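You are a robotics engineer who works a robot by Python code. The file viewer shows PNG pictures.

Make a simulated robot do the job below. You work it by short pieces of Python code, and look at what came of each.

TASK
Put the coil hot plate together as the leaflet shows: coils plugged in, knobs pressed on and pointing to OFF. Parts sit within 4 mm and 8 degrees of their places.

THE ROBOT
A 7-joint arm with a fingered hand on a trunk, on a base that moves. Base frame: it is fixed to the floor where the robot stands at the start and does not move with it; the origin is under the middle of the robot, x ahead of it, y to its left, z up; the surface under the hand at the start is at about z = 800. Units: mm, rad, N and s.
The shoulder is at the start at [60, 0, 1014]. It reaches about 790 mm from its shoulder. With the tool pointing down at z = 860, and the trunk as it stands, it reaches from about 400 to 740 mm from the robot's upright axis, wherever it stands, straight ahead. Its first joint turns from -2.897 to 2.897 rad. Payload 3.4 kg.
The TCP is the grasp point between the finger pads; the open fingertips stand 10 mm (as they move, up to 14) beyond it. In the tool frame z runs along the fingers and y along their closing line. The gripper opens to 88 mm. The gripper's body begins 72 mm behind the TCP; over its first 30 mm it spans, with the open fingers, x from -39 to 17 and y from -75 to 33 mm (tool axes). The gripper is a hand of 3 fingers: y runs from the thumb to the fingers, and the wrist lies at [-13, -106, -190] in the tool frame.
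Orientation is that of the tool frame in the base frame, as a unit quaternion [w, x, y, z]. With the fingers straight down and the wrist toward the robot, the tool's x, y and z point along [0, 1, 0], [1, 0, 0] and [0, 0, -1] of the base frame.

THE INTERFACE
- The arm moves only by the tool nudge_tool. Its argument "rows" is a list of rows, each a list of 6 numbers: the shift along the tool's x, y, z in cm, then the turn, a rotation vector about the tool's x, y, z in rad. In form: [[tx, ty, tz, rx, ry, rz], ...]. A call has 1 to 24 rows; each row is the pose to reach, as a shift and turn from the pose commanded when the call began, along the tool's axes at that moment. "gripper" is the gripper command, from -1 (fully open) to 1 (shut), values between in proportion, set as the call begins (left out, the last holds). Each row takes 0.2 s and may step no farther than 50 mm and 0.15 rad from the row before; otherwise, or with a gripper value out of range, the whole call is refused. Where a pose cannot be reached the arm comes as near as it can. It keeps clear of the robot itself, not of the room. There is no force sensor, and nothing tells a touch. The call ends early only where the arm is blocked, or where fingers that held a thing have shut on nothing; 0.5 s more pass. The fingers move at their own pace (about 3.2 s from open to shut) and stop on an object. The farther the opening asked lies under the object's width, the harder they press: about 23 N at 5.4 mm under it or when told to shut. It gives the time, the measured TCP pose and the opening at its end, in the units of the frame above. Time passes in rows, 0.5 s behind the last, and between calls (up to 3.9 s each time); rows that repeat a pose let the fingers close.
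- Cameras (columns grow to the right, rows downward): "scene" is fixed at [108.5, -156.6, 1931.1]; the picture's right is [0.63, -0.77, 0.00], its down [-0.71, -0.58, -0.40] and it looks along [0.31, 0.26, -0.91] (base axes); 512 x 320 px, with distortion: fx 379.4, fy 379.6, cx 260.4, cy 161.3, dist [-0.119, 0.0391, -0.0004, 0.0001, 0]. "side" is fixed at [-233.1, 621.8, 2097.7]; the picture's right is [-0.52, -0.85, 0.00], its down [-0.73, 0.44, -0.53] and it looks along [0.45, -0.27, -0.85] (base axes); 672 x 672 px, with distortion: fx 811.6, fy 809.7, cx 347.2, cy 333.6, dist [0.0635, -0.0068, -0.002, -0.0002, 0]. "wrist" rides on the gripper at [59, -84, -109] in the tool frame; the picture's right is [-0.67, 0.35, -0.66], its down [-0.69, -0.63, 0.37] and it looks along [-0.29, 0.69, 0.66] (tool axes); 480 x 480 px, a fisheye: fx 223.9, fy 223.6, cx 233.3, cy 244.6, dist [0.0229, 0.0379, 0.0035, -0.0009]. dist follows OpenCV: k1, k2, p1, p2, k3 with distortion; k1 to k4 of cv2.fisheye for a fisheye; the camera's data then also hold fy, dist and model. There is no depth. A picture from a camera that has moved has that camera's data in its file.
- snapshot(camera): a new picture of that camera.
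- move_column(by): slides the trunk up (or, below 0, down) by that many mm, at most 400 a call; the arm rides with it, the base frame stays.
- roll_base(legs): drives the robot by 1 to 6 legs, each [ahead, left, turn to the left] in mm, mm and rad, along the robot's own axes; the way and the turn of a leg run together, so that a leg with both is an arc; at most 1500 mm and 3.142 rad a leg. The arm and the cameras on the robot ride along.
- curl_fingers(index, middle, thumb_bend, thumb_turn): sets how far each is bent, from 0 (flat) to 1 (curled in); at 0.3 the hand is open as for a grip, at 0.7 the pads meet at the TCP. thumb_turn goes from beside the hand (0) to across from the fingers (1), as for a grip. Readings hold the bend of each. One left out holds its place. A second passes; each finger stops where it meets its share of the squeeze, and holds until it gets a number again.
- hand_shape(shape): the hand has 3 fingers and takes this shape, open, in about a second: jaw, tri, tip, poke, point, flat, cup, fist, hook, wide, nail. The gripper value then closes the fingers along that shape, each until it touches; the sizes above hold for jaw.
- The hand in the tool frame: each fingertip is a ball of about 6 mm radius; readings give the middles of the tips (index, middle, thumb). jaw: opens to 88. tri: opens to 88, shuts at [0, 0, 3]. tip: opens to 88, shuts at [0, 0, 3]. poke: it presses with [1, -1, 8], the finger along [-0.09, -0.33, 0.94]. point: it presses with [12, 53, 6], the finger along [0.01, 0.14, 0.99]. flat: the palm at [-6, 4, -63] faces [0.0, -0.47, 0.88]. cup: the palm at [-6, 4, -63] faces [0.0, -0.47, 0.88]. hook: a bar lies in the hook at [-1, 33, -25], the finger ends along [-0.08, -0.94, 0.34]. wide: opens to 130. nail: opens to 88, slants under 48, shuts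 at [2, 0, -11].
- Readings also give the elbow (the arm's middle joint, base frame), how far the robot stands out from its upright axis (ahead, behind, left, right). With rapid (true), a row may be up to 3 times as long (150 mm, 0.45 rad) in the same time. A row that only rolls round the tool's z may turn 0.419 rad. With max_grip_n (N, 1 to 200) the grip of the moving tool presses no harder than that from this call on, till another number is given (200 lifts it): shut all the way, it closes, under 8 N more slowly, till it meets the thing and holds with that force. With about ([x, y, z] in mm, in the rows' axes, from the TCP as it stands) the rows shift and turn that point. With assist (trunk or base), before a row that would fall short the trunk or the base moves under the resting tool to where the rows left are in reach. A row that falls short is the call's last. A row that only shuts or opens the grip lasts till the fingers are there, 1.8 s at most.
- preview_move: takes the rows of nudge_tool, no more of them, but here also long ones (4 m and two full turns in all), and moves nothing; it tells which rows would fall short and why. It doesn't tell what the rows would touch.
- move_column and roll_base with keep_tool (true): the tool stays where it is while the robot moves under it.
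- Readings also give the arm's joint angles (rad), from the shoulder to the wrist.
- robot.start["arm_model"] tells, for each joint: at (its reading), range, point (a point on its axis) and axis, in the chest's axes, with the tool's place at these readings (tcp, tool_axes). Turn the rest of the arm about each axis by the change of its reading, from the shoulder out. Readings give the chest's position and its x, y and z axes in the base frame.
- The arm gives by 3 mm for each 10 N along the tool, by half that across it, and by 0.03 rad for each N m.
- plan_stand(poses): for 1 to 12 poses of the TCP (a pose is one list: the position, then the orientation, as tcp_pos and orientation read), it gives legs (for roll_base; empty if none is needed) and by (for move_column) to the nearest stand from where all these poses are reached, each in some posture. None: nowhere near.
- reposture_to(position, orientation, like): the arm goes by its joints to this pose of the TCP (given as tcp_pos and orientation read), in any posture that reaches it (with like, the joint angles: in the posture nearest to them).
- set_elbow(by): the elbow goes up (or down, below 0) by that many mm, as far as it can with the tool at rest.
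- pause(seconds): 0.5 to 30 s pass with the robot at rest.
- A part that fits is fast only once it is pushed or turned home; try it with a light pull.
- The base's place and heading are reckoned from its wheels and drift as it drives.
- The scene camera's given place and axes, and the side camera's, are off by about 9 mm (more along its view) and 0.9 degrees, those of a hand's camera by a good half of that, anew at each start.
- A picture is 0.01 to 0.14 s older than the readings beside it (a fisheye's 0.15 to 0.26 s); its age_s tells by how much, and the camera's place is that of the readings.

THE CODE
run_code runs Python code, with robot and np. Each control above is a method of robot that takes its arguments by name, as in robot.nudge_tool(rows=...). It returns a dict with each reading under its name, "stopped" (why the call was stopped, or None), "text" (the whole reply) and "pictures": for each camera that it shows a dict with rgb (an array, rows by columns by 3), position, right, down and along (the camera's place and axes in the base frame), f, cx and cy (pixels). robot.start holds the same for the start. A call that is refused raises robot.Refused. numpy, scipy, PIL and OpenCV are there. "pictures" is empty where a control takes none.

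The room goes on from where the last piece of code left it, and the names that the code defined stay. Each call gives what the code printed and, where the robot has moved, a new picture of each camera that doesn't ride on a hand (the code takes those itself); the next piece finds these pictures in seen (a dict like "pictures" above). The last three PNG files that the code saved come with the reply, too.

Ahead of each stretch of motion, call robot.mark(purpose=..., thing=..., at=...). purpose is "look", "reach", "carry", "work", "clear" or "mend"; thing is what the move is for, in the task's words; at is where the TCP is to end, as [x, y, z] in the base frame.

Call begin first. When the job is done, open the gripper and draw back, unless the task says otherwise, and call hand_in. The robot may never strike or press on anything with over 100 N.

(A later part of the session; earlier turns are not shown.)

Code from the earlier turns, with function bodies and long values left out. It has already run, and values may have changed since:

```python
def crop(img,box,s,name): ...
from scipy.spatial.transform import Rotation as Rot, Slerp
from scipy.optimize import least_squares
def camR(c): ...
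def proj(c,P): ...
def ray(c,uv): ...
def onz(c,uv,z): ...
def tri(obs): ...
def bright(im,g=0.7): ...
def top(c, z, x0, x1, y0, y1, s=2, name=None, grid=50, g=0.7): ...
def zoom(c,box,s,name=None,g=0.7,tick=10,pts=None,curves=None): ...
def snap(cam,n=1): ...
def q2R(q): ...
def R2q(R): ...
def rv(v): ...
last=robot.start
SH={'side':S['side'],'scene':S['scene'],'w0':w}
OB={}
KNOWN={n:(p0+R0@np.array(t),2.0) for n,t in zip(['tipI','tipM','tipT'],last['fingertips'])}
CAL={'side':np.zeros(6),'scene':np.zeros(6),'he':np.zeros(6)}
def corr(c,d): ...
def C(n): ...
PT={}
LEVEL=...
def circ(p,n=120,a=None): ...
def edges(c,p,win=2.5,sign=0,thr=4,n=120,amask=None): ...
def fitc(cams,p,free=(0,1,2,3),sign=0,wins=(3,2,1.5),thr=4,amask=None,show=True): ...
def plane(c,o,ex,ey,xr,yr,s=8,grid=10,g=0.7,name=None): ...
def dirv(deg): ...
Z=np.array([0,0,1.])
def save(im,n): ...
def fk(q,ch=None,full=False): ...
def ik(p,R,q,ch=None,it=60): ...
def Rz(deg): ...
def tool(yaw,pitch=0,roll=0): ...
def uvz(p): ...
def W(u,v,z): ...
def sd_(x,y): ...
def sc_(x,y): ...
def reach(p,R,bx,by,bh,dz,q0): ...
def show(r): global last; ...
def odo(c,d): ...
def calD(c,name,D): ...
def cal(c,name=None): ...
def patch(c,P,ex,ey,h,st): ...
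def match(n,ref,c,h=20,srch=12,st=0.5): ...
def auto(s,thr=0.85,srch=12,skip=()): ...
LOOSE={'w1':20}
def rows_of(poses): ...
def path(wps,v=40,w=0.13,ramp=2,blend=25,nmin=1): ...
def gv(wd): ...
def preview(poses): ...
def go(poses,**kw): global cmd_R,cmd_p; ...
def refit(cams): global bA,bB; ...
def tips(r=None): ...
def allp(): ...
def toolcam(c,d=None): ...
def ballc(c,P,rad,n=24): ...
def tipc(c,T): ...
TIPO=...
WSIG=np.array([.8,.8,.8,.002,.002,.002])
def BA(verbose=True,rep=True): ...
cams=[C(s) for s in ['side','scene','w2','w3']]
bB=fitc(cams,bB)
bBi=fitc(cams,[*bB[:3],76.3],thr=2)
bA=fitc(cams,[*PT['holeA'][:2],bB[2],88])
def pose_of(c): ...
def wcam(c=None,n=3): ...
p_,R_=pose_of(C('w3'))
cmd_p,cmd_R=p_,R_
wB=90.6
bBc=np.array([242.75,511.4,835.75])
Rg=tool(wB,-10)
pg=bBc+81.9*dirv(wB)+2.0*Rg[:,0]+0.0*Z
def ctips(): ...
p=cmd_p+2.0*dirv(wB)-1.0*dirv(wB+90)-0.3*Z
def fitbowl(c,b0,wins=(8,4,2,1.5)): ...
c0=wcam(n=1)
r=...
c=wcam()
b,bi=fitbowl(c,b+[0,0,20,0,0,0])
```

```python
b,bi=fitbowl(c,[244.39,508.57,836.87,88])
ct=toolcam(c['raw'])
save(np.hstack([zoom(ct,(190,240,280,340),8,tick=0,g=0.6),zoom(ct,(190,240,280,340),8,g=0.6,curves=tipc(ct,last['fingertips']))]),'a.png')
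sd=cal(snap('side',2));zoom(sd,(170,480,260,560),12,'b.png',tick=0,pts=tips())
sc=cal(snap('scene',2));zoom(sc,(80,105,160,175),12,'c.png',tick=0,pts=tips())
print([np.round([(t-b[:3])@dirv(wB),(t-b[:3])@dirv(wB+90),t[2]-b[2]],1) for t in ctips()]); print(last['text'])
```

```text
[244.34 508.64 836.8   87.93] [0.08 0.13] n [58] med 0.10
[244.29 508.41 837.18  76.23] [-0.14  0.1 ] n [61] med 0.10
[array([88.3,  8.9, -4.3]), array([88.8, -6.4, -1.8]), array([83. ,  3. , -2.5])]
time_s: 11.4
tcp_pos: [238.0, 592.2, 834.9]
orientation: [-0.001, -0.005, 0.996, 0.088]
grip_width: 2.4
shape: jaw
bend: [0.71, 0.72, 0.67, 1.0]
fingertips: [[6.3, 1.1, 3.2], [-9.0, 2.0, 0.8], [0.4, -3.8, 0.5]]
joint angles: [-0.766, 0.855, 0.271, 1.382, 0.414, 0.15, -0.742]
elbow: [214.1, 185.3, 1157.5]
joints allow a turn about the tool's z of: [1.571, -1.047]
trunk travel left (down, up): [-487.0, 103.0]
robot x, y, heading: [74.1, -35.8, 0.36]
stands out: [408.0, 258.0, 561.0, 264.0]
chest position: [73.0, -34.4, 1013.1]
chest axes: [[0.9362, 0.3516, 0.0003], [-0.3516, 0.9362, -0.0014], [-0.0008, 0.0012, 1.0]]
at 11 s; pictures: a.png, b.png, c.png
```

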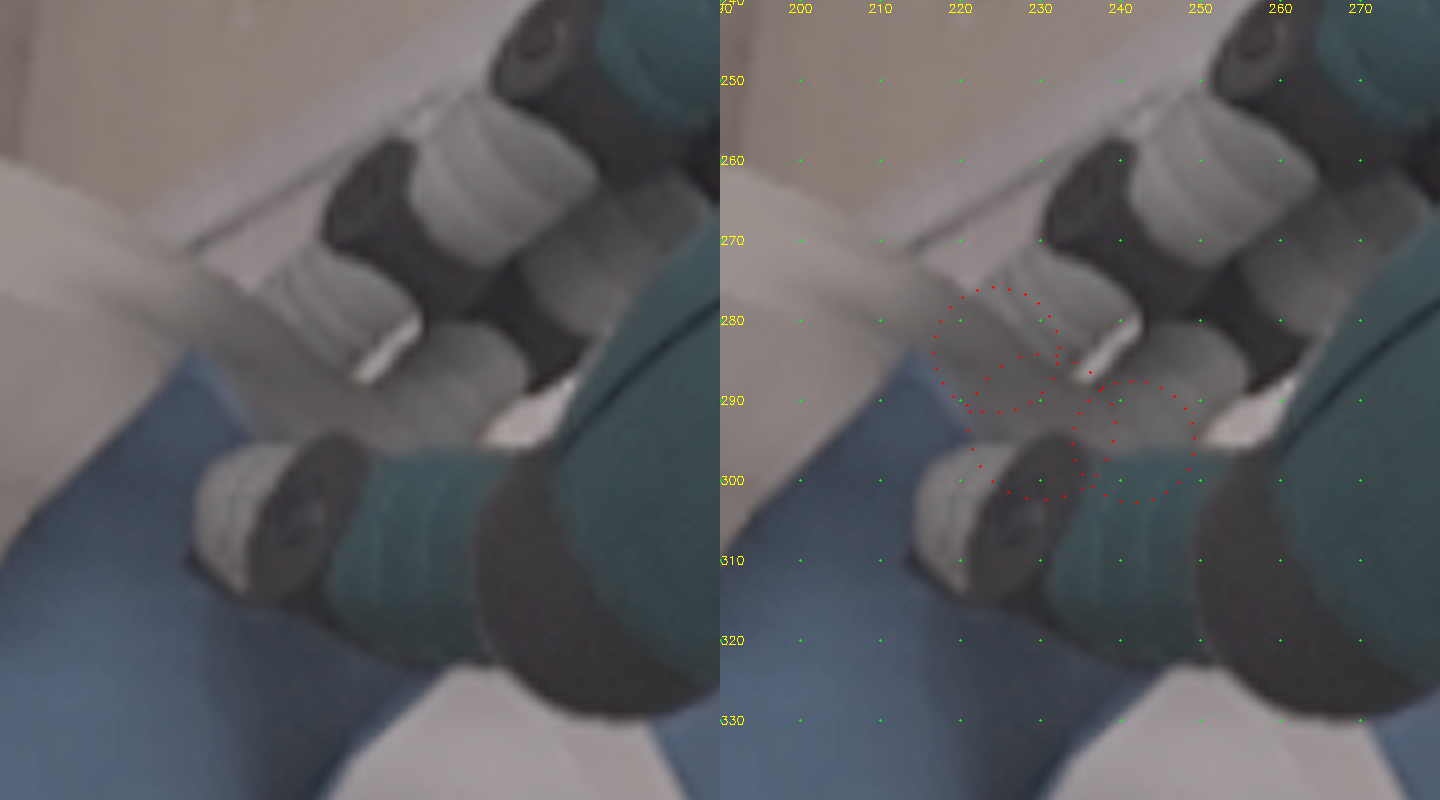

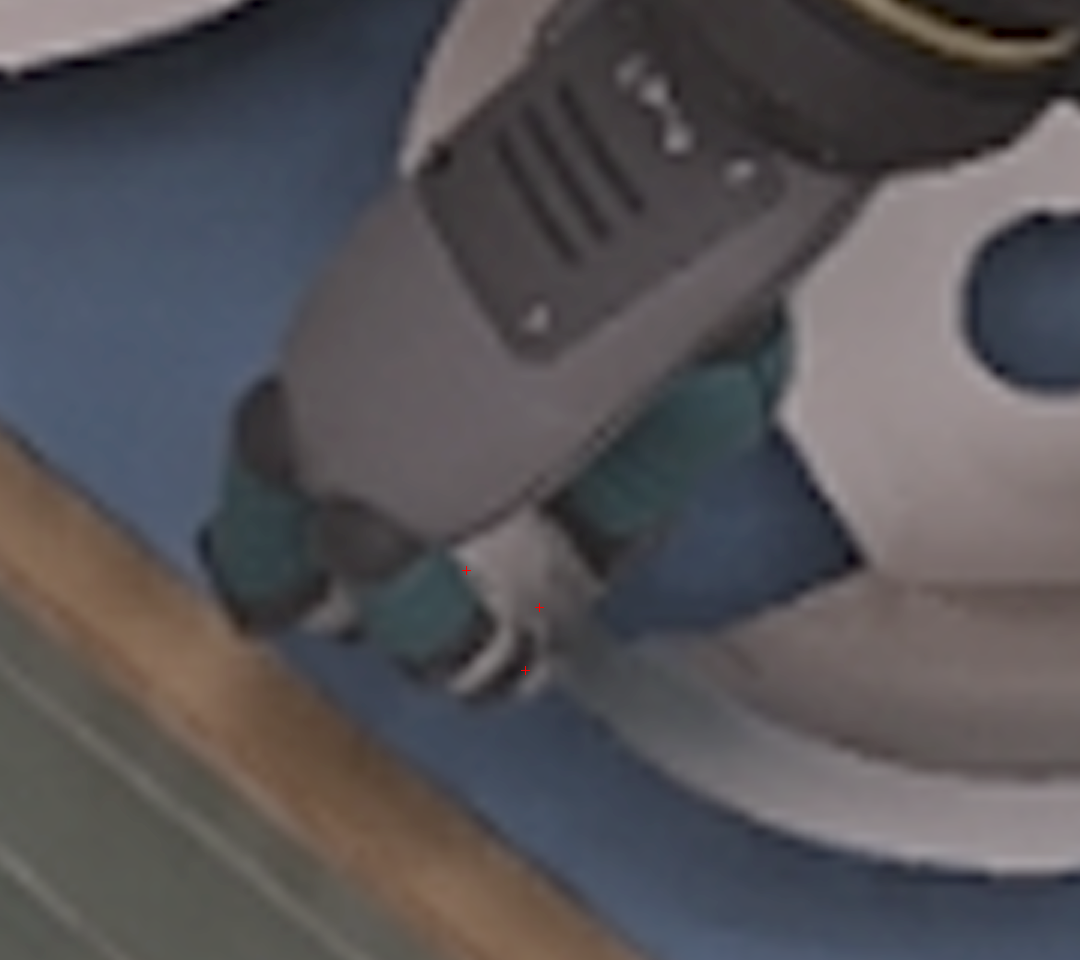

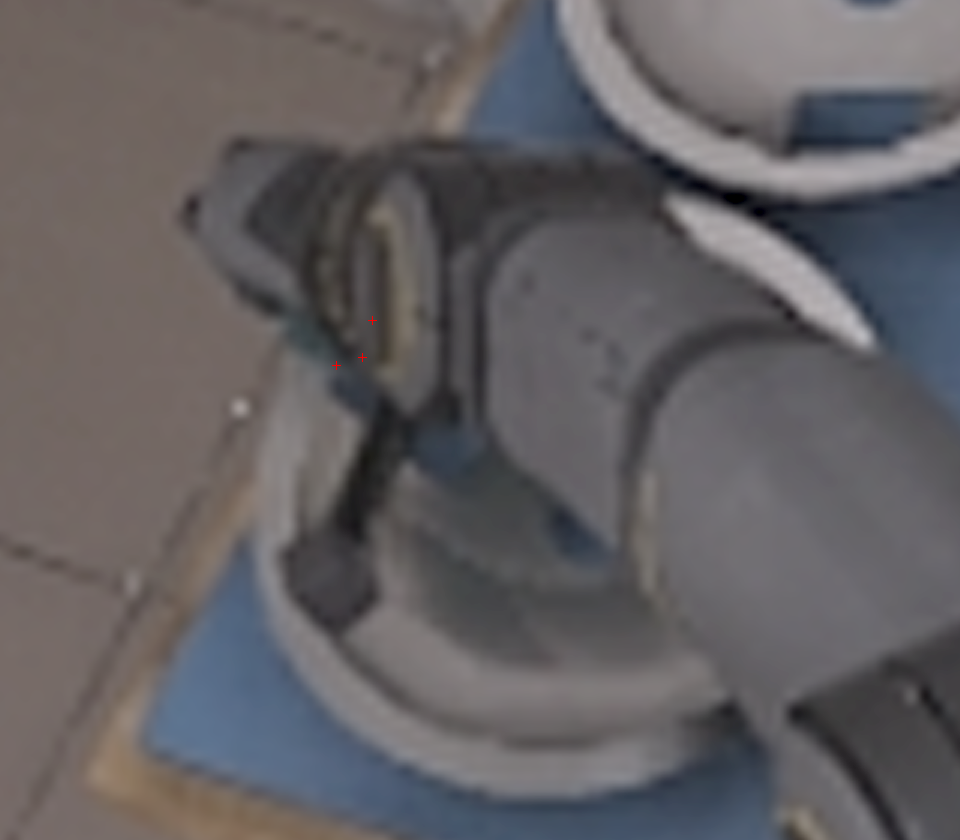

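```python
robot.mark(purpose='carry',thing='drip bowl',at=[710,-222,890])
r=go(path([(cmd_p+25*Z,Rg)],v=12))
c=wcam(); b,bi=fitbowl(c,b+[0,0,20,0,0,0],wins=(15,8,4,2,1.5))
save(zoom(c,(0,150,340,480),3,tick=0,curves=[circ(b)]),'a.png')
```

```text
{'stopped': None, 'time_s': 12.8, 'tcp_pos': [239.2, 594.2, 858.0], 'orientation': [-0.001, -0.006, 0.996, 0.088], 'grip_width': 0.0, 'bend': [0.72, 0.72, 0.7, 1.0], 'fingertips': [[5.8, -1.1, 1.7], [-9.8, 2.5, 0.3], [-1.9, -1.0, -1.0]], 'joint angles': [-0.796, 0.803, 0.227, 1.374, 0.41, 0.206, -0.702], 'robot x, y, heading': [74.1, -35.8, 0.36], 'chest position': [73.0, -34.4, 1013.1]}
rows 5 meas-cmd [-1.67 -1.08 -2.45] [0.1  0.05 0.09]
[224.05 516.46 841.73  87.93] [21.06  1.26] n [8] med 0.04
[277.12 573.5  844.65  76.23] [-11.93 -30.75] n [33] med 0.48
at 13 s; pictures: scene, side, a.png
```

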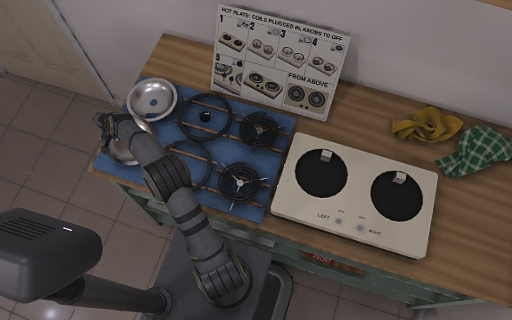

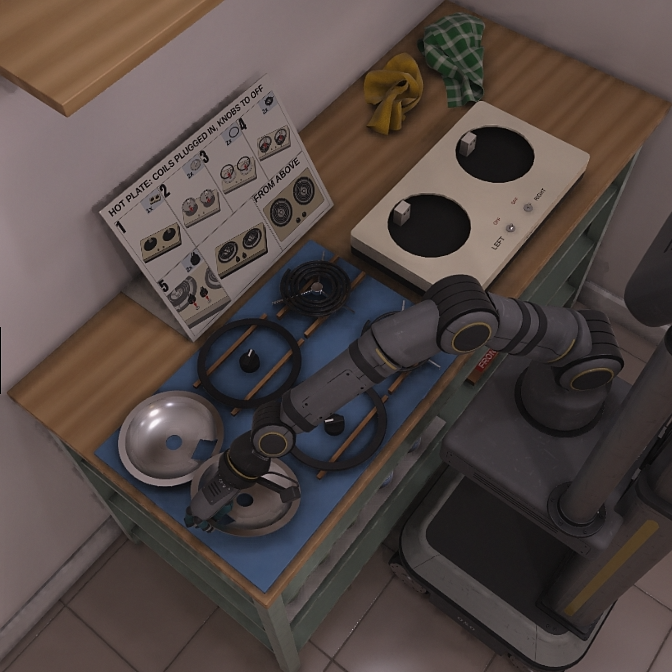

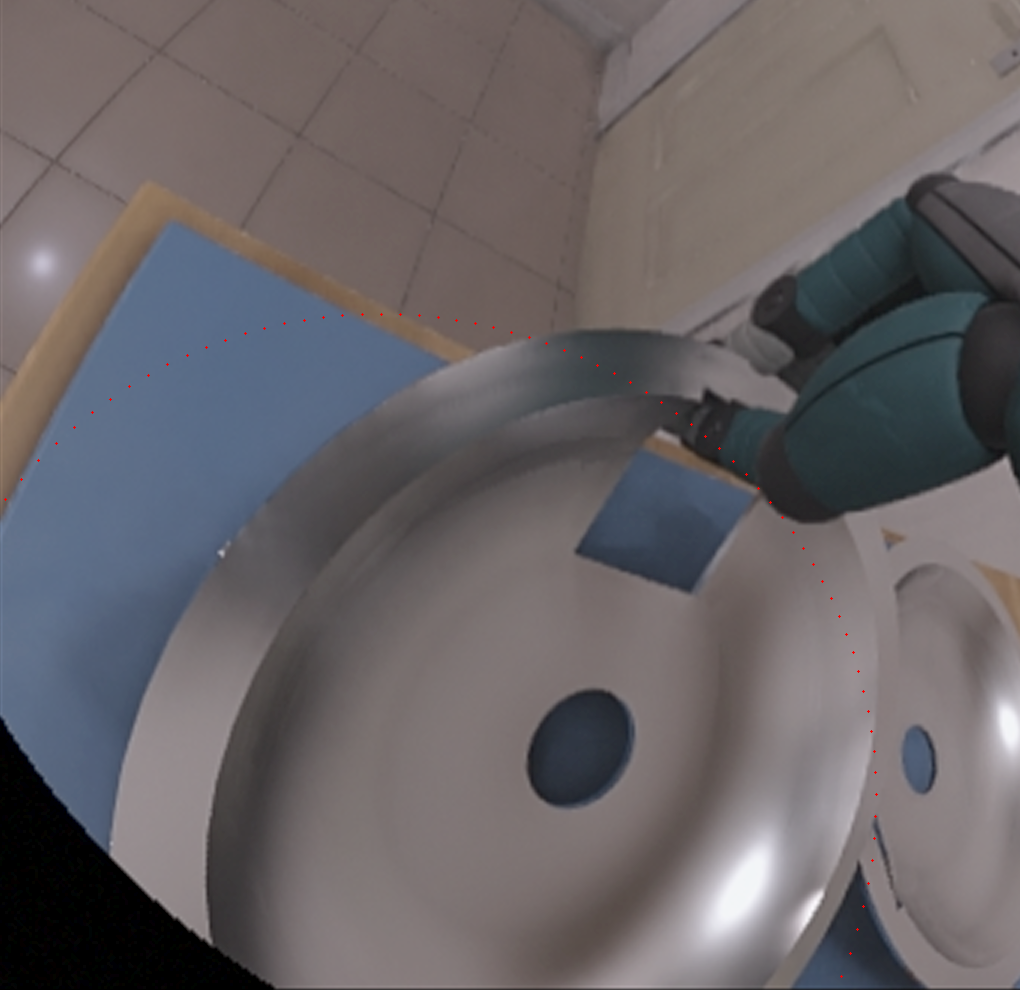

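```python
SH['w4']=c['raw']; c4=c
sd=cal(snap('side',2));sc=cal(snap('scene',2))
def fit_pts(sets,b0):
    # sets: (cam, pixel list, radius, dz)
    def f(x):
        Rb=rv([x[4],-x[3],0]); n=Rb[:,2]; r=[]
        for cc,px,rad,dz in sets:
            o=x[:3]+dz*n; ry=ray(cc,np.array(px,float)); P=cc['position']+ry*(((o-cc['position'])@n)/(ry@n))[:,None]
            r.append(np.linalg.norm(P-o,axis=1)-rad)
        return np.concatenate(r)
    s=least_squares(f,b0,x_scale=[1,1,1,.01,.01]); print('res',s.fun); x=s.x
    return np.array([*x[:3],87.93,x[3],x[4]])
px=lambda L:[(x/3,150+y/3) for x,y in L]
b=fit_pts([(c,px([(112,850),(230,540),(400,395),(620,329),(897,650)]),87.93,0),(c,px([(207,880),(300,600),(520,415),(877,650)]),76.23,0),(c,px([(528,762),(634,738),(595,689),(567,807)]),13.9,-24)],[250,520,845,0,0.2])
b,bi=fitbowl(c,b,wins=(3,2,1.5))
ct=toolcam(c['raw'])
save(np.hstack([zoom(ct,(190,240,280,340),8,tick=0,g=0.6),zoom(ct,(190,240,280,340),8,g=0.6,curves=tipc(ct,last['fingertips']))]),'a.png')
zoom(sd,(160,420,320,560),7,'b.png',tick=0,pts=tips(),curves=[circ(b),circ(bA)])
zoom(sc,(80,75,190,175),9,'c.png',tick=0,pts=tips(),curves=[circ(b),circ(bA)])
Rb=rv([b[5],-b[4],0]); 
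for t in ctips():
    q=Rb.T@(t-b[:3]); print(np.hypot(q[0],q[1]),np.degrees(np.arctan2(q[1],q[0])),q[2])
```

```text
res [-0.02  0.22 -0.49 -0.19 -0.5   0.13 -0.08  0.57  0.64 -0.2  -0.2  -0.29 -0.22]
[265.64 518.3  852.24  87.93] [-9.87 17.97] n [52] med 0.11
[265.42 518.17 852.63  76.23] [-10.01  17.92] n [63] med 0.11
79.12800338226499 111.61372657722067 -22.58634232302302
79.15041655116534 100.22908594946354 -19.148475448248462
77.50863872222814 106.50130387718231 -18.691494344182967
at 13 s; pictures: a.png, b.png, c.png
```

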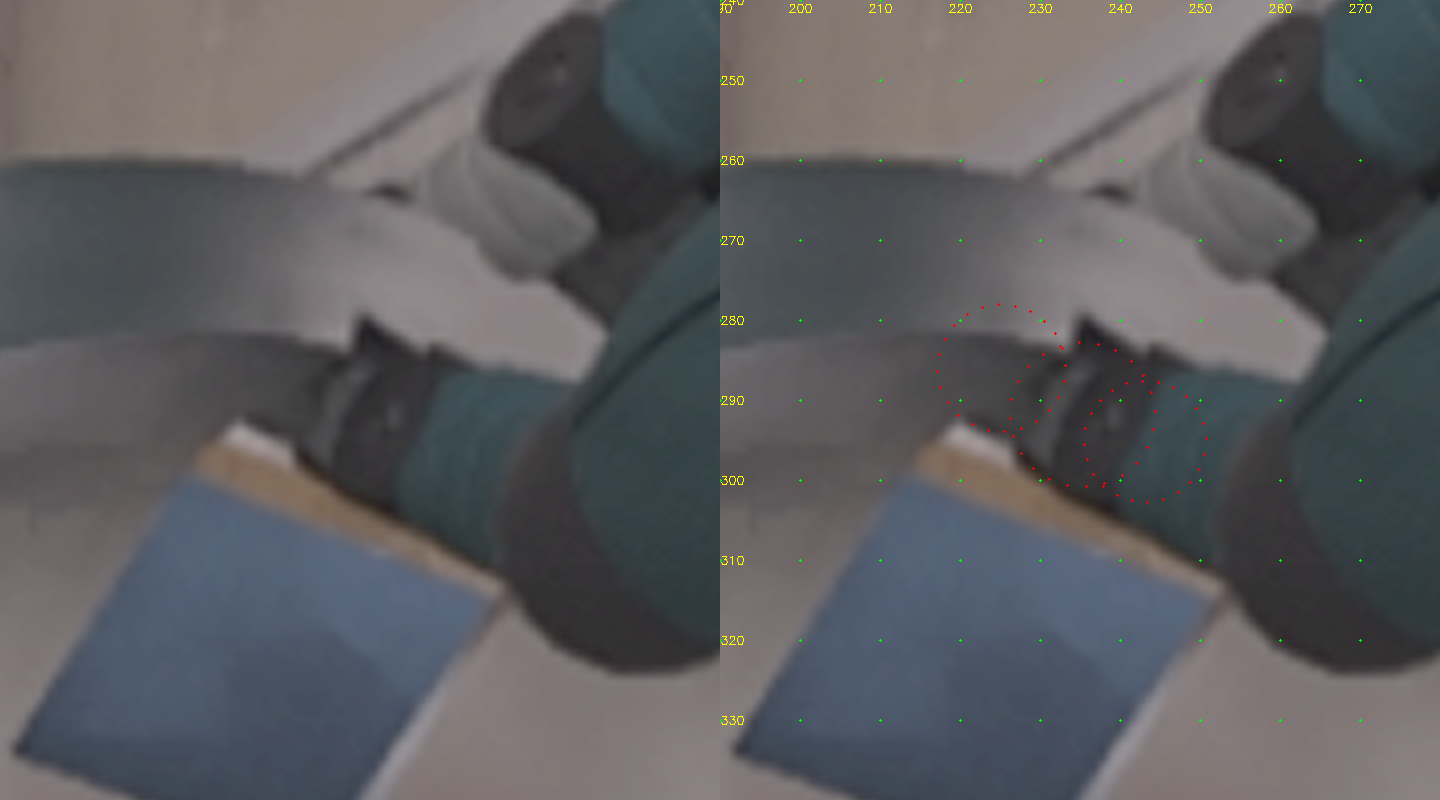

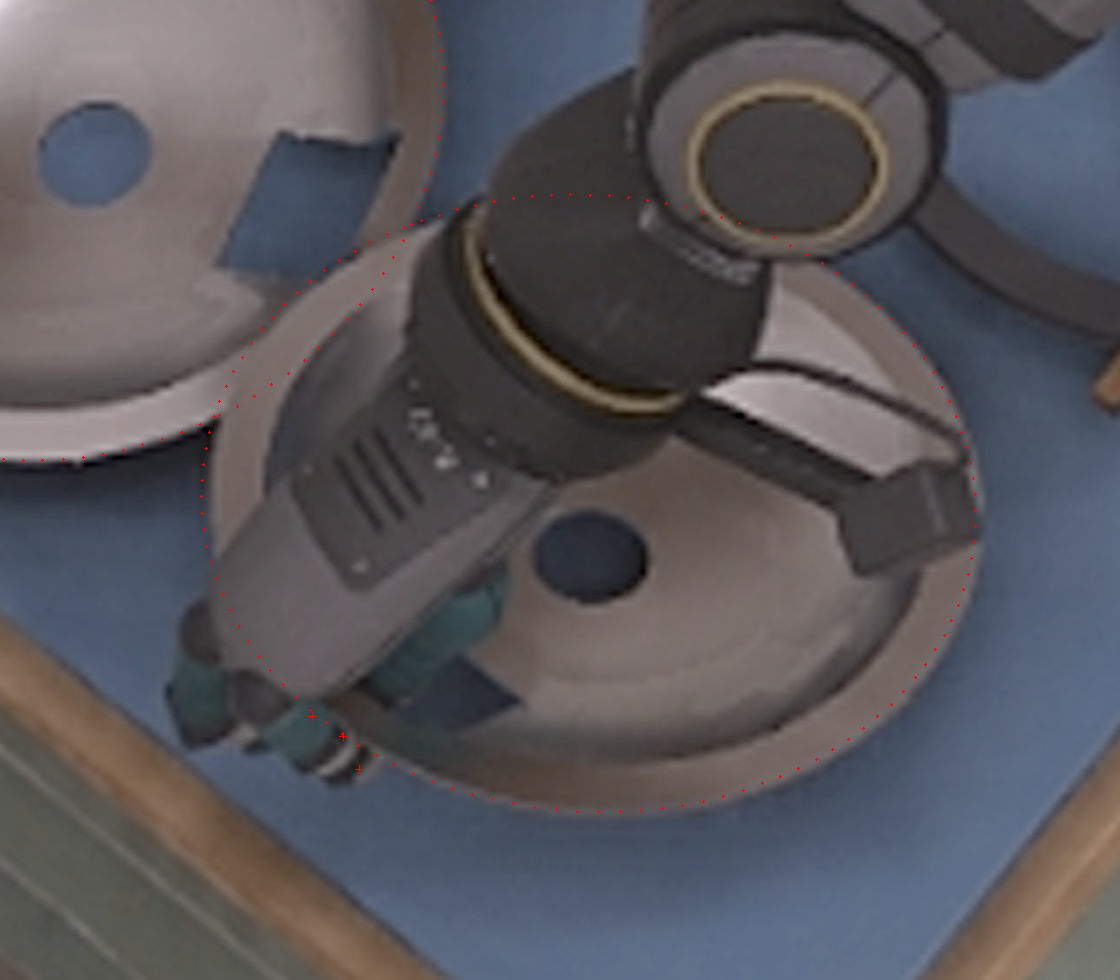

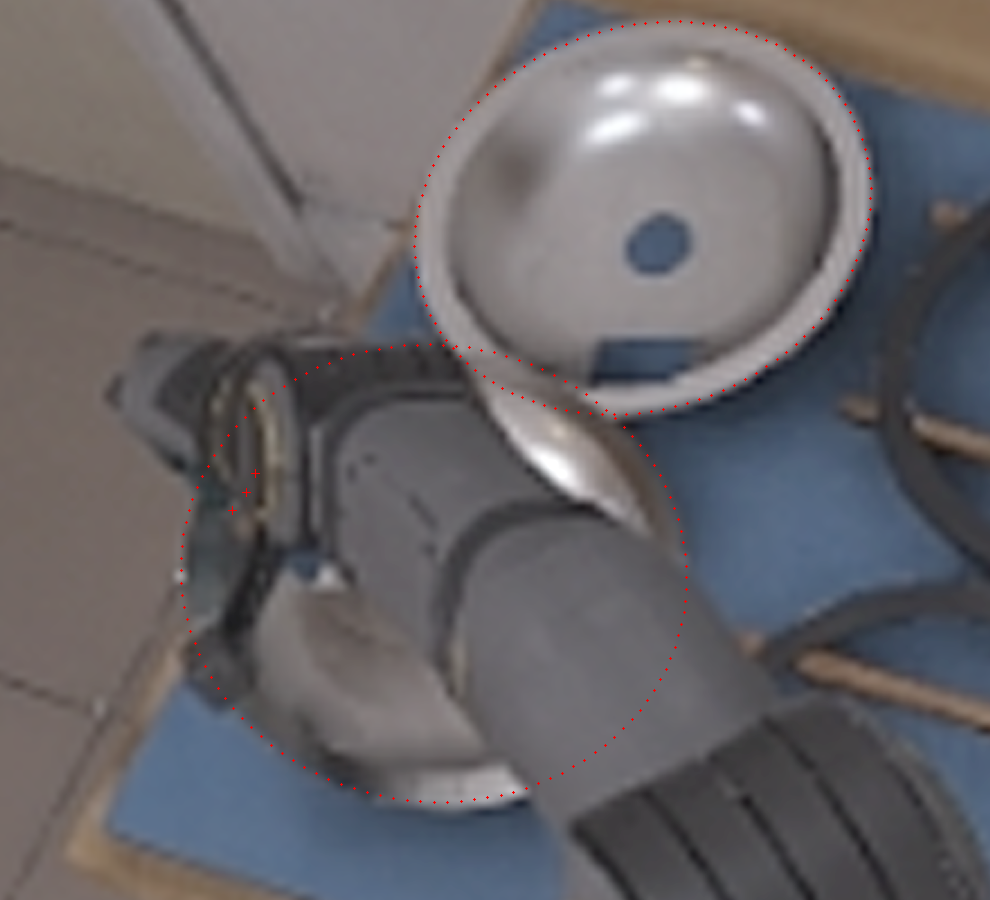

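```python
ct=toolcam(SH['w3'])
def onx(px,x):
    r_=ray(ct,np.array(px,float)); return ct['position']+r_*(x-ct['position'][0])/r_[0]
for n,px,x in [('DIP.57',(243.3,249),11.5),('PIP.57',(264.5,231.5),13),('DIP.7',(237,263),11.5),('PIP.7',(257.5,245),13),('IP.3',(215,335),7),('IP.57',(224,315),7),('IP.62',(228.3,304.5),7),('IP.7',(238,292),6)]:
    print(n,onx(px,x),onx(px,x+3),onx(px,x-3))
p1=np.array([508.1,-5.4,1071.6]);R1=q2R([0,.569,.822,0])
cs1=dict(C('side1')); cs1['position']=R1.T@(cs1['position']-p1); cs1['right'],cs1['down'],cs1['along']=camR(C('side1'))@R1
print(tri([(cs1,(459.3,177)),(ct,(215,335))]))
save(np.hstack([plane(cs1,[3,0,0],[0,1,0],[0,0,-1],(-70,70),(-15,100),5),plane(toolcam(SH['w1']),[0,0,0],[0,1,0],[0,0,-1],(-70,70),(-15,100),5)]),'a.png')
save(np.hstack([plane(ct,[0,0,0],[0,1,0],[0,0,-1],(-70,70),(-15,100),5),plane(ct,[5,0,0],[0,1,0],[0,0,-1],(-70,70),(-15,100),5)]),'b.png')
```

```text
DIP.57 [11.5  26.62 -9.14] [ 14.5   20.17 -15.06] [ 8.5  33.06 -3.23]
PIP.57 [ 13.    32.63 -29.34] [ 16.    25.65 -34.25] [ 10.    39.61 -24.43]
DIP.7 [ 11.5   11.3  -10.02] [ 14.5    5.72 -15.89] [ 8.5  16.88 -4.15]
PIP.7 [ 13.    18.7  -27.85] [ 16.    12.53 -32.85] [ 10.    24.87 -22.85]
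IP.3 [  7.   -42.97 -15.82] [ 10.   -45.28 -20.92] [  4.   -40.66 -10.71]
IP.57 [  7.   -29.64 -15.48] [ 10.   -32.65 -20.61] [  4.   -26.64 -10.36]
IP.62 [  7.   -21.98 -14.9 ] [ 10.   -25.39 -20.06] [  4.   -18.58  -9.75]
IP.7 [  6.   -12.32 -17.45] [  9.   -16.16 -22.39] [  3.    -8.48 -12.51]
(array([ 12.8 , -47.36, -25.75]), [array([0., 0.]), array([ 0.1, -0.1])])
at 13 s; pictures: a.png, b.png
```

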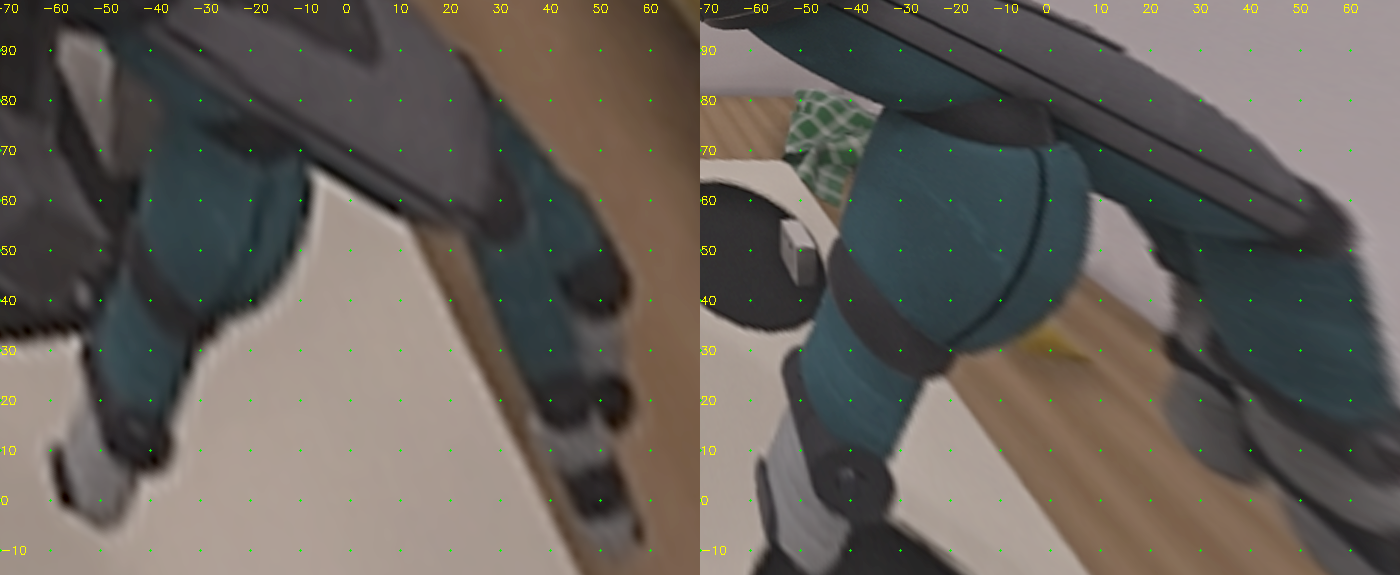

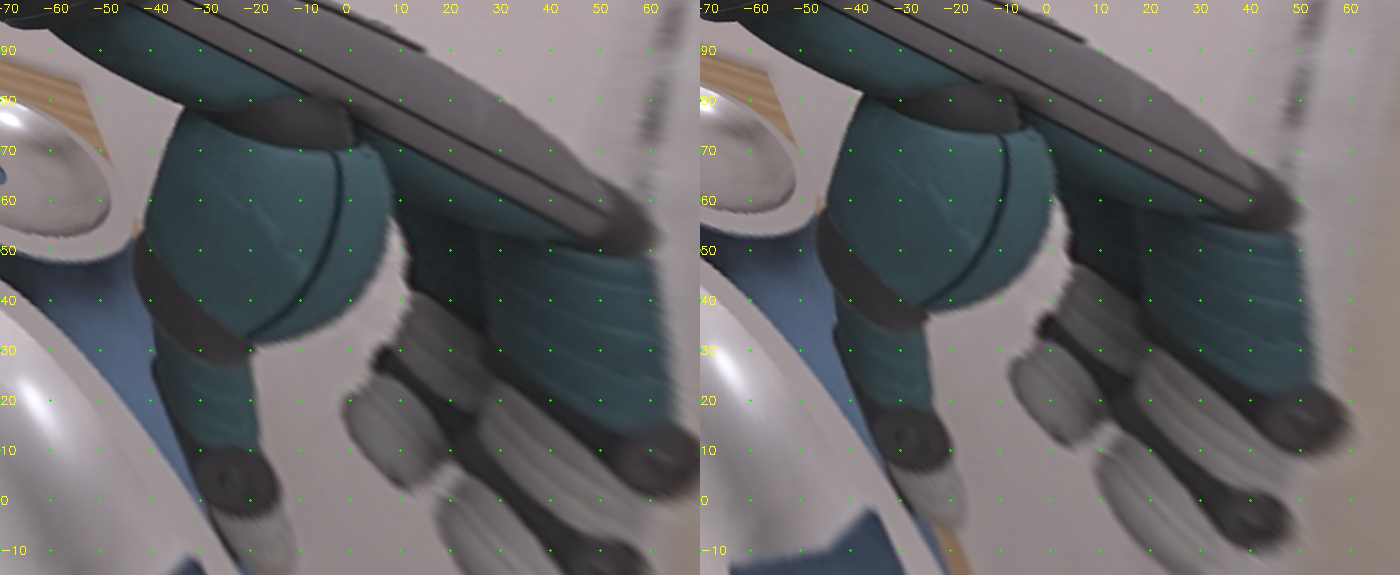

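```python
p=cmd_p+np.array([-15,0,-37.])
robot.mark(purpose='mend',thing='drip bowl',at=p.round().tolist())
r=go(path([(cmd_p+[-12,0,-15],Rg),(p,Rg)],v=12,blend=8))
r=go([(p,Rg)]*3,gripper=gv(24))
c=wcam(); sd=cal(snap('side',2))
b,bi=fitbowl(c,[250,514,836,88],wins=(15,8,4,2,1.5))
save(zoom(c,(0,150,340,480),3,tick=0,curves=[circ(b)],pts=ctips()),'a.png')
zoom(sd,(160,420,330,570),6,'b.png',tick=0,pts=tips(),curves=[circ(b),circ(bA)]);
```

```text
{'stopped': None, 'time_s': 14.3, 'tcp_pos': [224.4, 594.1, 821.3], 'orientation': [-0.001, -0.006, 0.996, 0.088], 'grip_width': 0.0, 'bend': [0.72, 0.72, 0.73, 1.0], 'fingertips': [[5.5, -2.4, 1.9], [-10.2, 1.1, 2.0], [-1.7, 1.1, -0.6]], 'joint angles': [-0.798, 0.874, 0.267, 1.396, 0.403, 0.108, -0.717], 'robot x, y, heading': [74.1, -35.8, 0.36], 'chest position': [73.0, -34.4, 1013.1]}
rows 6 meas-cmd [-1.47 -1.18 -2.15] [0.1  0.05 0.09]
{'stopped': None, 'time_s': 16.3, 'tcp_pos': [224.7, 594.1, 821.8], 'orientation': [-0.001, -0.006, 0.996, 0.088], 'grip_width': 23.5, 'bend': [0.59, 0.6, 0.58, 1.0], 'fingertips': [[4.9, 16.6, 4.6], [-7.8, 16.9, 3.0], [0.2, -18.6, 2.2]], 'joint angles': [-0.798, 0.873, 0.267, 1.396, 0.403, 0.108, -0.717], 'robot x, y, heading': [74.1, -35.8, 0.36], 'chest position': [73.0, -34.5, 1013.1]}
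rows 3 meas-cmd [-1.17 -1.18 -1.65] [0.1  0.05 0.09]
[259.08 516.07 837.88  87.  ] [ 0.07 -0.11] n [55] med 0.09
[260.09 516.49 836.89  76.23] [ 0.13 -0.02] n [63] med 0.10
at 16 s; pictures: scene, side, a.png, b.png
```

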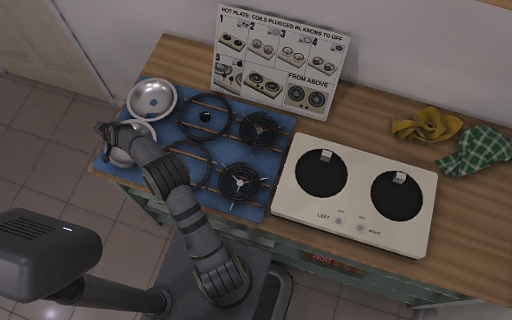

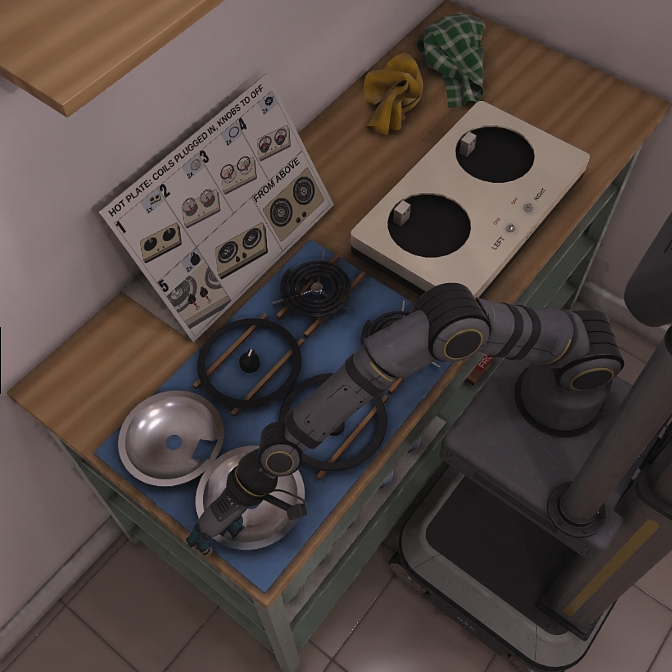

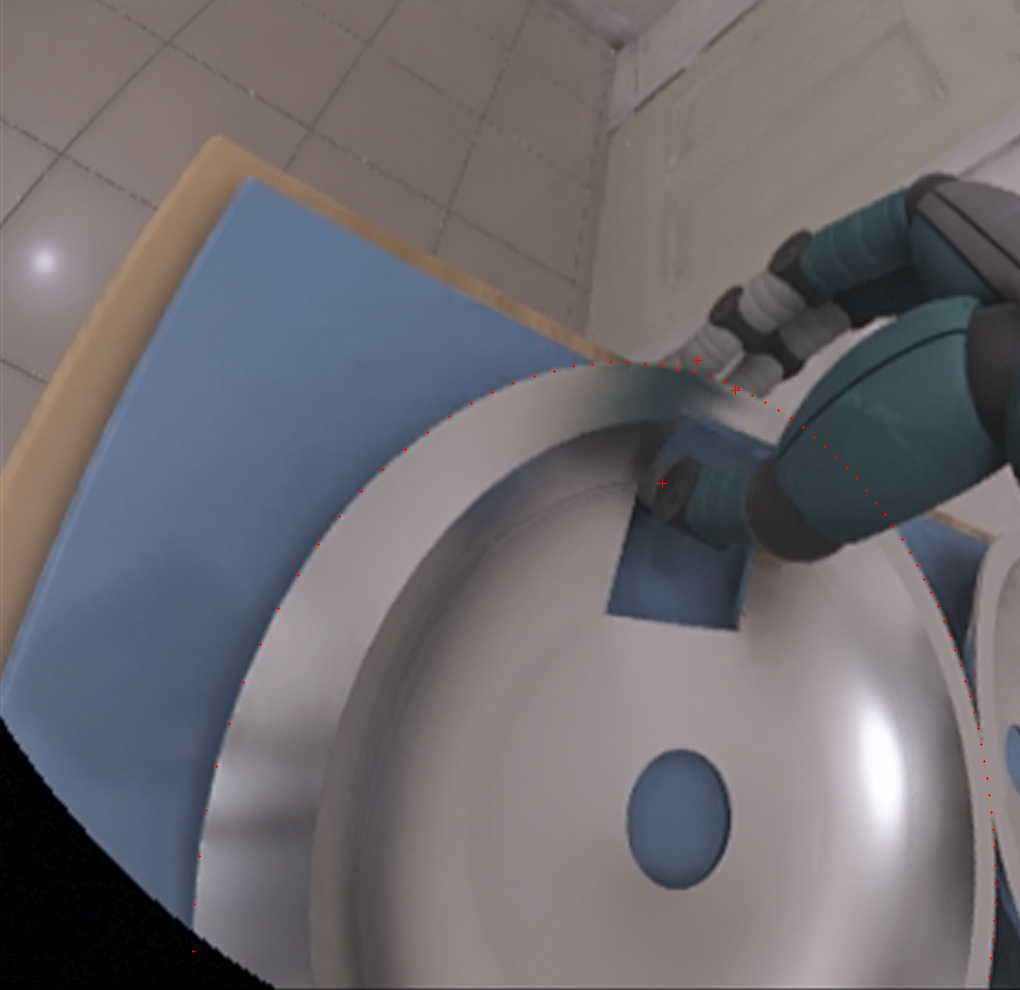

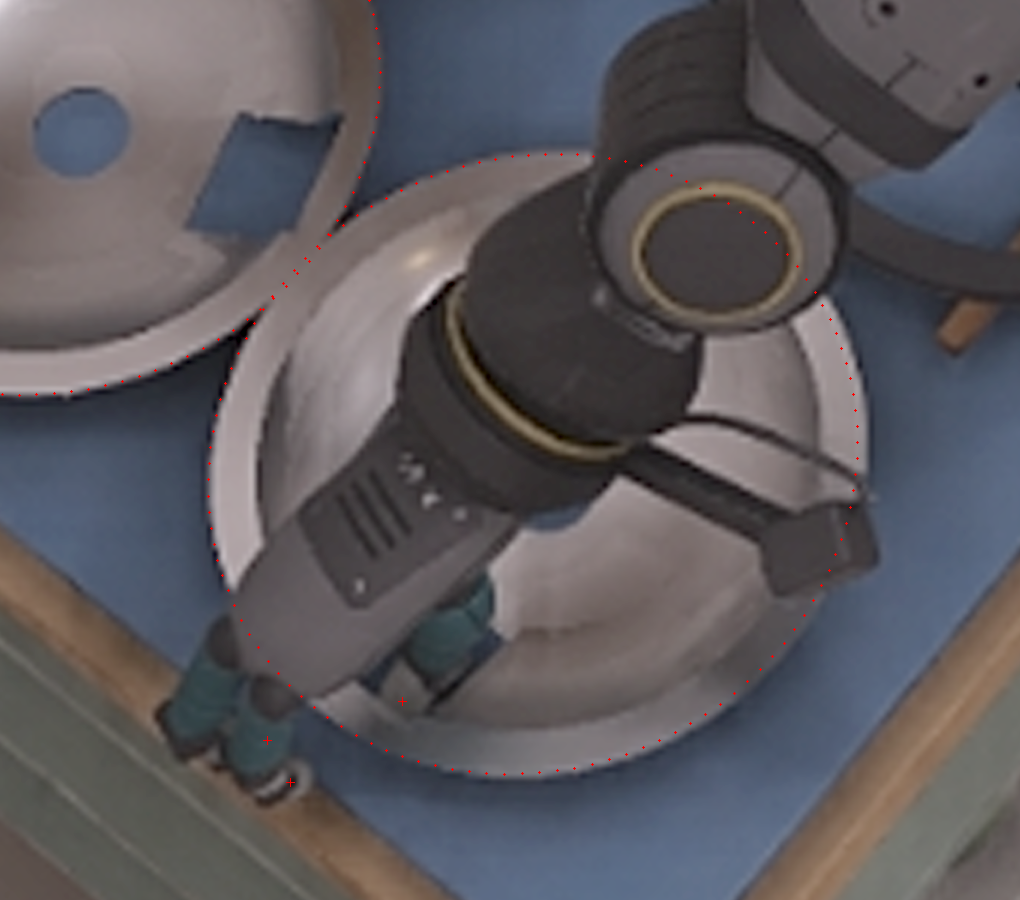

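```python
def fitbowl(c,b0,wins=(8,4,2,1.5)):
    cams=c if isinstance(c,list) else [c]
    b0=np.array(list(b0)+[0,0],float)[:6]; b0[3]=87.93
    b=fitc(cams,b0,free=(0,1,2,4,5),wins=wins,thr=3); b1=b.copy();b1[3]=76.23
    bi=fitc(cams,b1,free=(0,1,2,4,5),thr=2); return b,bi
def ang(v): return float(np.degrees(np.arctan2(v[1],v[0])))
cmd_p=cmd_p+[-1.2,-1.2,-1.3]
c=wcam(c['raw']); b,bi=fitbowl(c,[259,515,836,88]); bs,_=fitbowl([sd,cal(seen['scene'])],b)
cA,_=fitbowl([sd,cal(seen['scene'])],bA)
k=[onz(c,(607/3,150+614/3),b[2]-22.5)-b[:3],onz(c,(738/3,150+631/3),b[2]-22.5)-b[:3]]; print(k); wB=ang(k[0]+k[1]); print(wB)
b3=np.array([242.6,511.15,836.0])
save(np.vstack([plane(C('w3'),b3+18.6*dirv(.6),dirv(90.6),Z,(20,100),(-35,10),10),plane(C('w2'),b3+18.6*dirv(180.6),dirv(90.6),Z,(20,100),(-35,10),10)]),'a.png')
Rb=rv([np.radians(17.95),np.radians(9.95),0]); b4=np.array([265.5,518.2,852.45])
def onplane(c,px,o,n):
    r_=ray(c,np.array(px,float)); return c['position']+r_*((o-c['position'])@n)/(r_@n)
k=[Rb.T@(onplane(c4,p,b4-22.5*Rb[:,2],Rb[:,2])-b4) for p in [(574/3,150+552/3),(692/3,150+594/3)]]; print(k); w4=ang(k[0]+k[1])
save(np.vstack([plane(c4,b4+18.6*Rb@dirv(w4-90),Rb@dirv(w4),Rb[:,2],(20,100),(-35,10),10),plane(c,b[:3]+18.6*dirv(wB-90),dirv(wB),Z,(20,100),(-35,10),10),plane(c0,np.array([244.3,508.5,837])+18.6*dirv(180.6),dirv(90.6),Z,(20,100),(-35,10),10)]),'b.png')
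cams=[C(s) for s in ['side','scene3','w0','w1']]
hL=fitc(cams,[548,-31,872,79],sign=1,wins=(4,3,1.5)); hR=fitc(cams,[630,-250,872,79],sign=1,wins=(4,3,1.5)); print(ang(hL-hR)-90)
for g in (180,195,210):
    g2=g+20.6-wB
    preview([(cmd_p+45*Z,Rg),(b[:3]+90*dirv(g)+25*Z,tool(g,42)),(b[:3]+74*dirv(g)-7*Z,tool(g,42)),(b[:3]+74*dirv(g)+100*Z,tool(g,42)),(hR[:3]+74*dirv(g2)+60*Z,tool(g2,42)),(hR[:3]+74*dirv(g2)+12*Z,tool(g2,48))])
    for p,R in [(b[:3]+90*dirv(g)+25*Z,tool(g,42)),(hR[:3]+74*dirv(g2)+60*Z,tool(g2,42))]: print(g,reach(p,R,73,-34.5,20.6,0,[0,.7,0,1.3,.3,1,-2]))
```

```text
[258.91 515.14 835.73  87.93] [ 0.04 -0.1 ] n [54] med 0.09
[258.89 515.27 835.6   76.23] [ 0.13 -0.  ] n [63] med 0.10
[259.08 514.67 835.97  87.93] [-0.04  0.  ] n [101, 80] med 0.19
[259.04 514.66 836.18  76.23] [-0.3  -0.17] n [84, 81] med 0.20
[421.85 578.23 835.77  87.93] [-0.03  0.08] n [116, 116] med 0.10
[421.82 578.2  836.05  76.23] [-0.17  0.13] n [115, 102] med 0.11
[array([-33.41,  28.83, -22.5 ]), array([  0.81,  43.67, -22.5 ])]
114.2074815989014
[array([-30.69,  32.43, -22.5 ]), array([  3.2 ,  43.02, -22.5 ])]
[547.79 -33.55 871.45  79.31] [] n [117, 120, 120, 103] med 0.20
[ 629.29 -251.7   871.87   79.36] [] n [106, 120, 67, 101] med 0.16
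20.485650913929263
6 every row is in reach
fingertips at the last pose, as now bent (base frame): [[627.0, -170.0, 865.0], [641.0, -170.0, 866.0], [631.0, -193.0, 893.0]]
180 (array([-1.12,  0.99,  0.23,  0.9 , -0.29,  1.29, -1.45]), np.float64(1.7053025658242404e-13))
180 (array([ 0.49,  0.87, -0.21,  0.86,  0.07,  1.4 , -1.78]), np.float64(2.6048926968973323e-13))
6 every row is in reach
fingertips at the last pose, as now bent (base frame): [[606.0, -172.0, 865.0], [619.0, -169.0, 866.0], [615.0, -194.0, 893.0]]
195 (array([-1.01,  0.82,  0.35,  1.22, -0.37,  1.14, -1.63]), np.float64(1.2710574864626038e-13))
195 (array([ 0.55,  0.69, -0.07,  1.15, -0.03,  1.27, -2.  ]), np.float64(1.2710574864626038e-13))
6 every row is in reach
fingertips at the last pose, as now bent (base frame): [[586.0, -180.0, 865.0], [598.0, -174.0, 866.0], [600.0, -199.0, 893.0]]
210 (array([-0.86,  0.71,  0.49,  1.45, -0.45,  1.05, -1.84]), np.float64(2.784747428885542e-13))
210 (array([ 0.71,  0.57,  0.12,  1.35, -0.14,  1.18, -2.23]), np.float64(0.0))
at 16 s; pictures: scene, side, a.png, b.png
```

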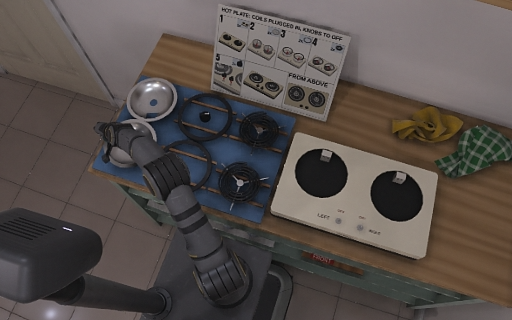

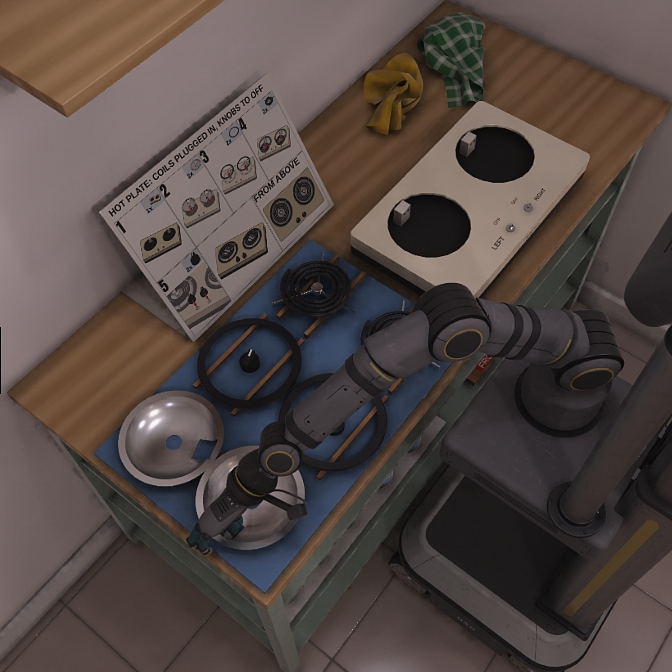

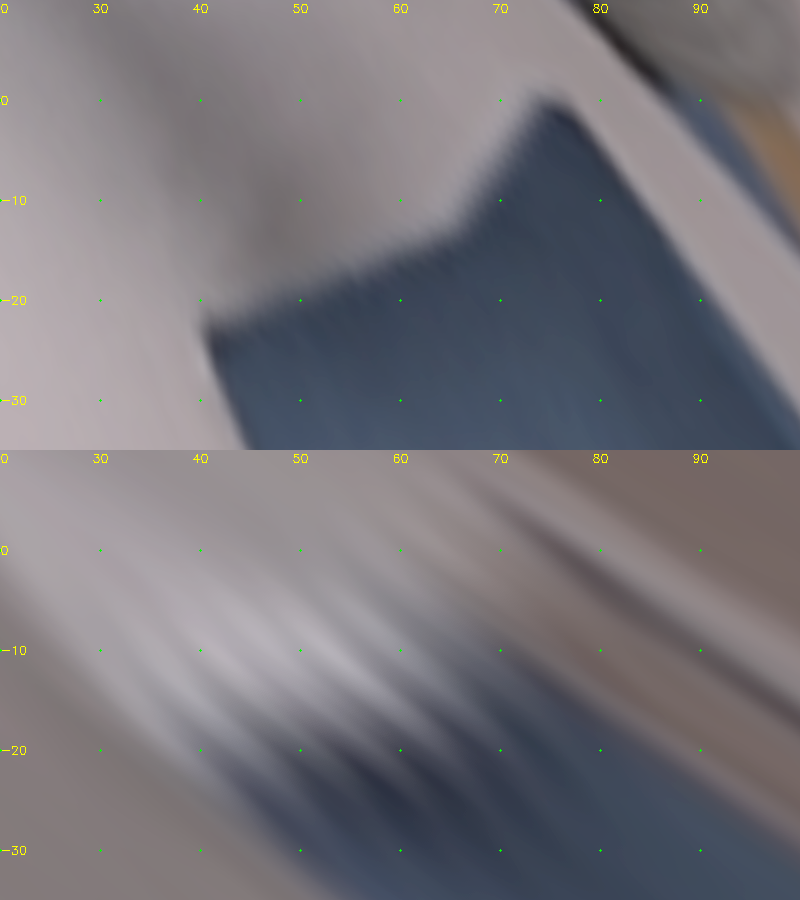

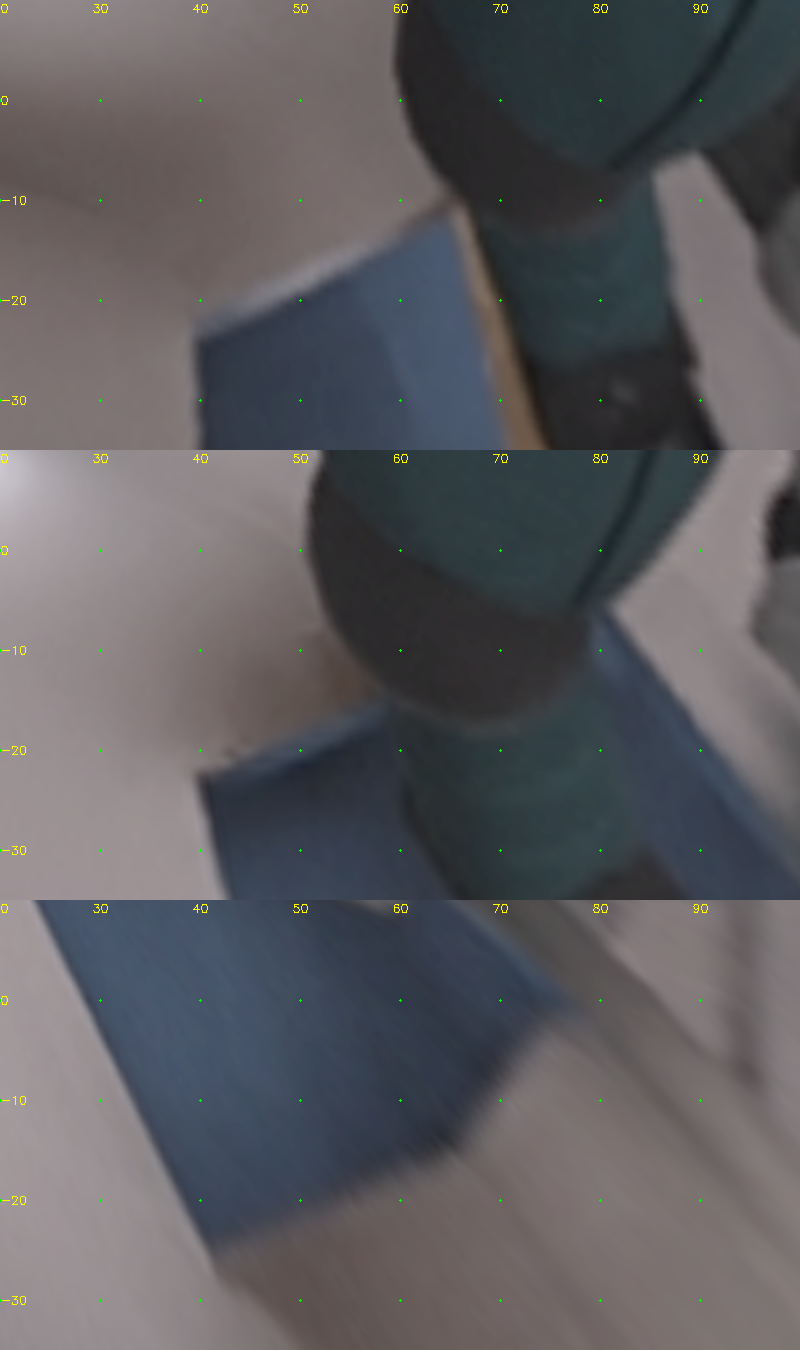

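```python
bB=np.array([259.0,514.9,835.9]); gB=200; Rg=tool(gB,43)
pg=bB+72.8*dirv(gB)-5.8*Z+2.0*Rg[:,0]
robot.mark(purpose='mend',thing='drip bowl',at=pg.round().tolist())
pre=pg-34*Rg[:,2]+4*Rg[:,1]
P=path([(cmd_p+[2,1,42],cmd_R),(bB+90*dirv(160)+45*Z,tool(155,21)),(pre,Rg)],v=25,w=0.145,ramp=2,blend=12)
r=go(P,gripper=gv(19))
c=wcam(); b,bi=fitbowl(c,[*bB,88])
def reltips(b,g): return [np.round([(t-b[:3])@dirv(g),(t-b[:3])@dirv(g+90),t[2]-b[2]],1) for t in ctips()]
print(reltips(b,gB))
save(zoom(c,(0,0,480,480),2.3,tick=0,curves=[circ(b)],pts=ctips()),'a.png')
```

```text
{'stopped': None, 'time_s': 20.5, 'tcp_pos': [164.9, 478.1, 850.4], 'orientation': [-0.302, 0.761, -0.534, 0.21], 'grip_width': 19.5, 'bend': [0.61, 0.61, 0.61, 1.0], 'fingertips': [[4.9, 17.4, 2.7], [-8.7, 16.3, 2.7], [-0.1, -16.2, 1.8]], 'joint angles': [-1.107, 0.737, 0.204, 1.356, -0.274, 1.042, -1.738], 'robot x, y, heading': [74.1, -35.8, 0.36], 'chest position': [72.9, -32.7, 1012.8]}
rows 19 meas-cmd [-1.84 -1.09 -1.84] [ 0.22 -0.11 -0.05]
[258.21 525.49 829.4   87.93] [ 3.73 -1.25] n [76] med 0.21
[257.53 525.02 830.45  76.23] [ 2.05 -3.27] n [83] med 0.18
[array([112.7,  17.1,   9. ]), array([111.9,   3.5,   9.8]), array([88.7, 12.1, 32.6])]
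at 20 s; pictures: scene, side, a.png
```

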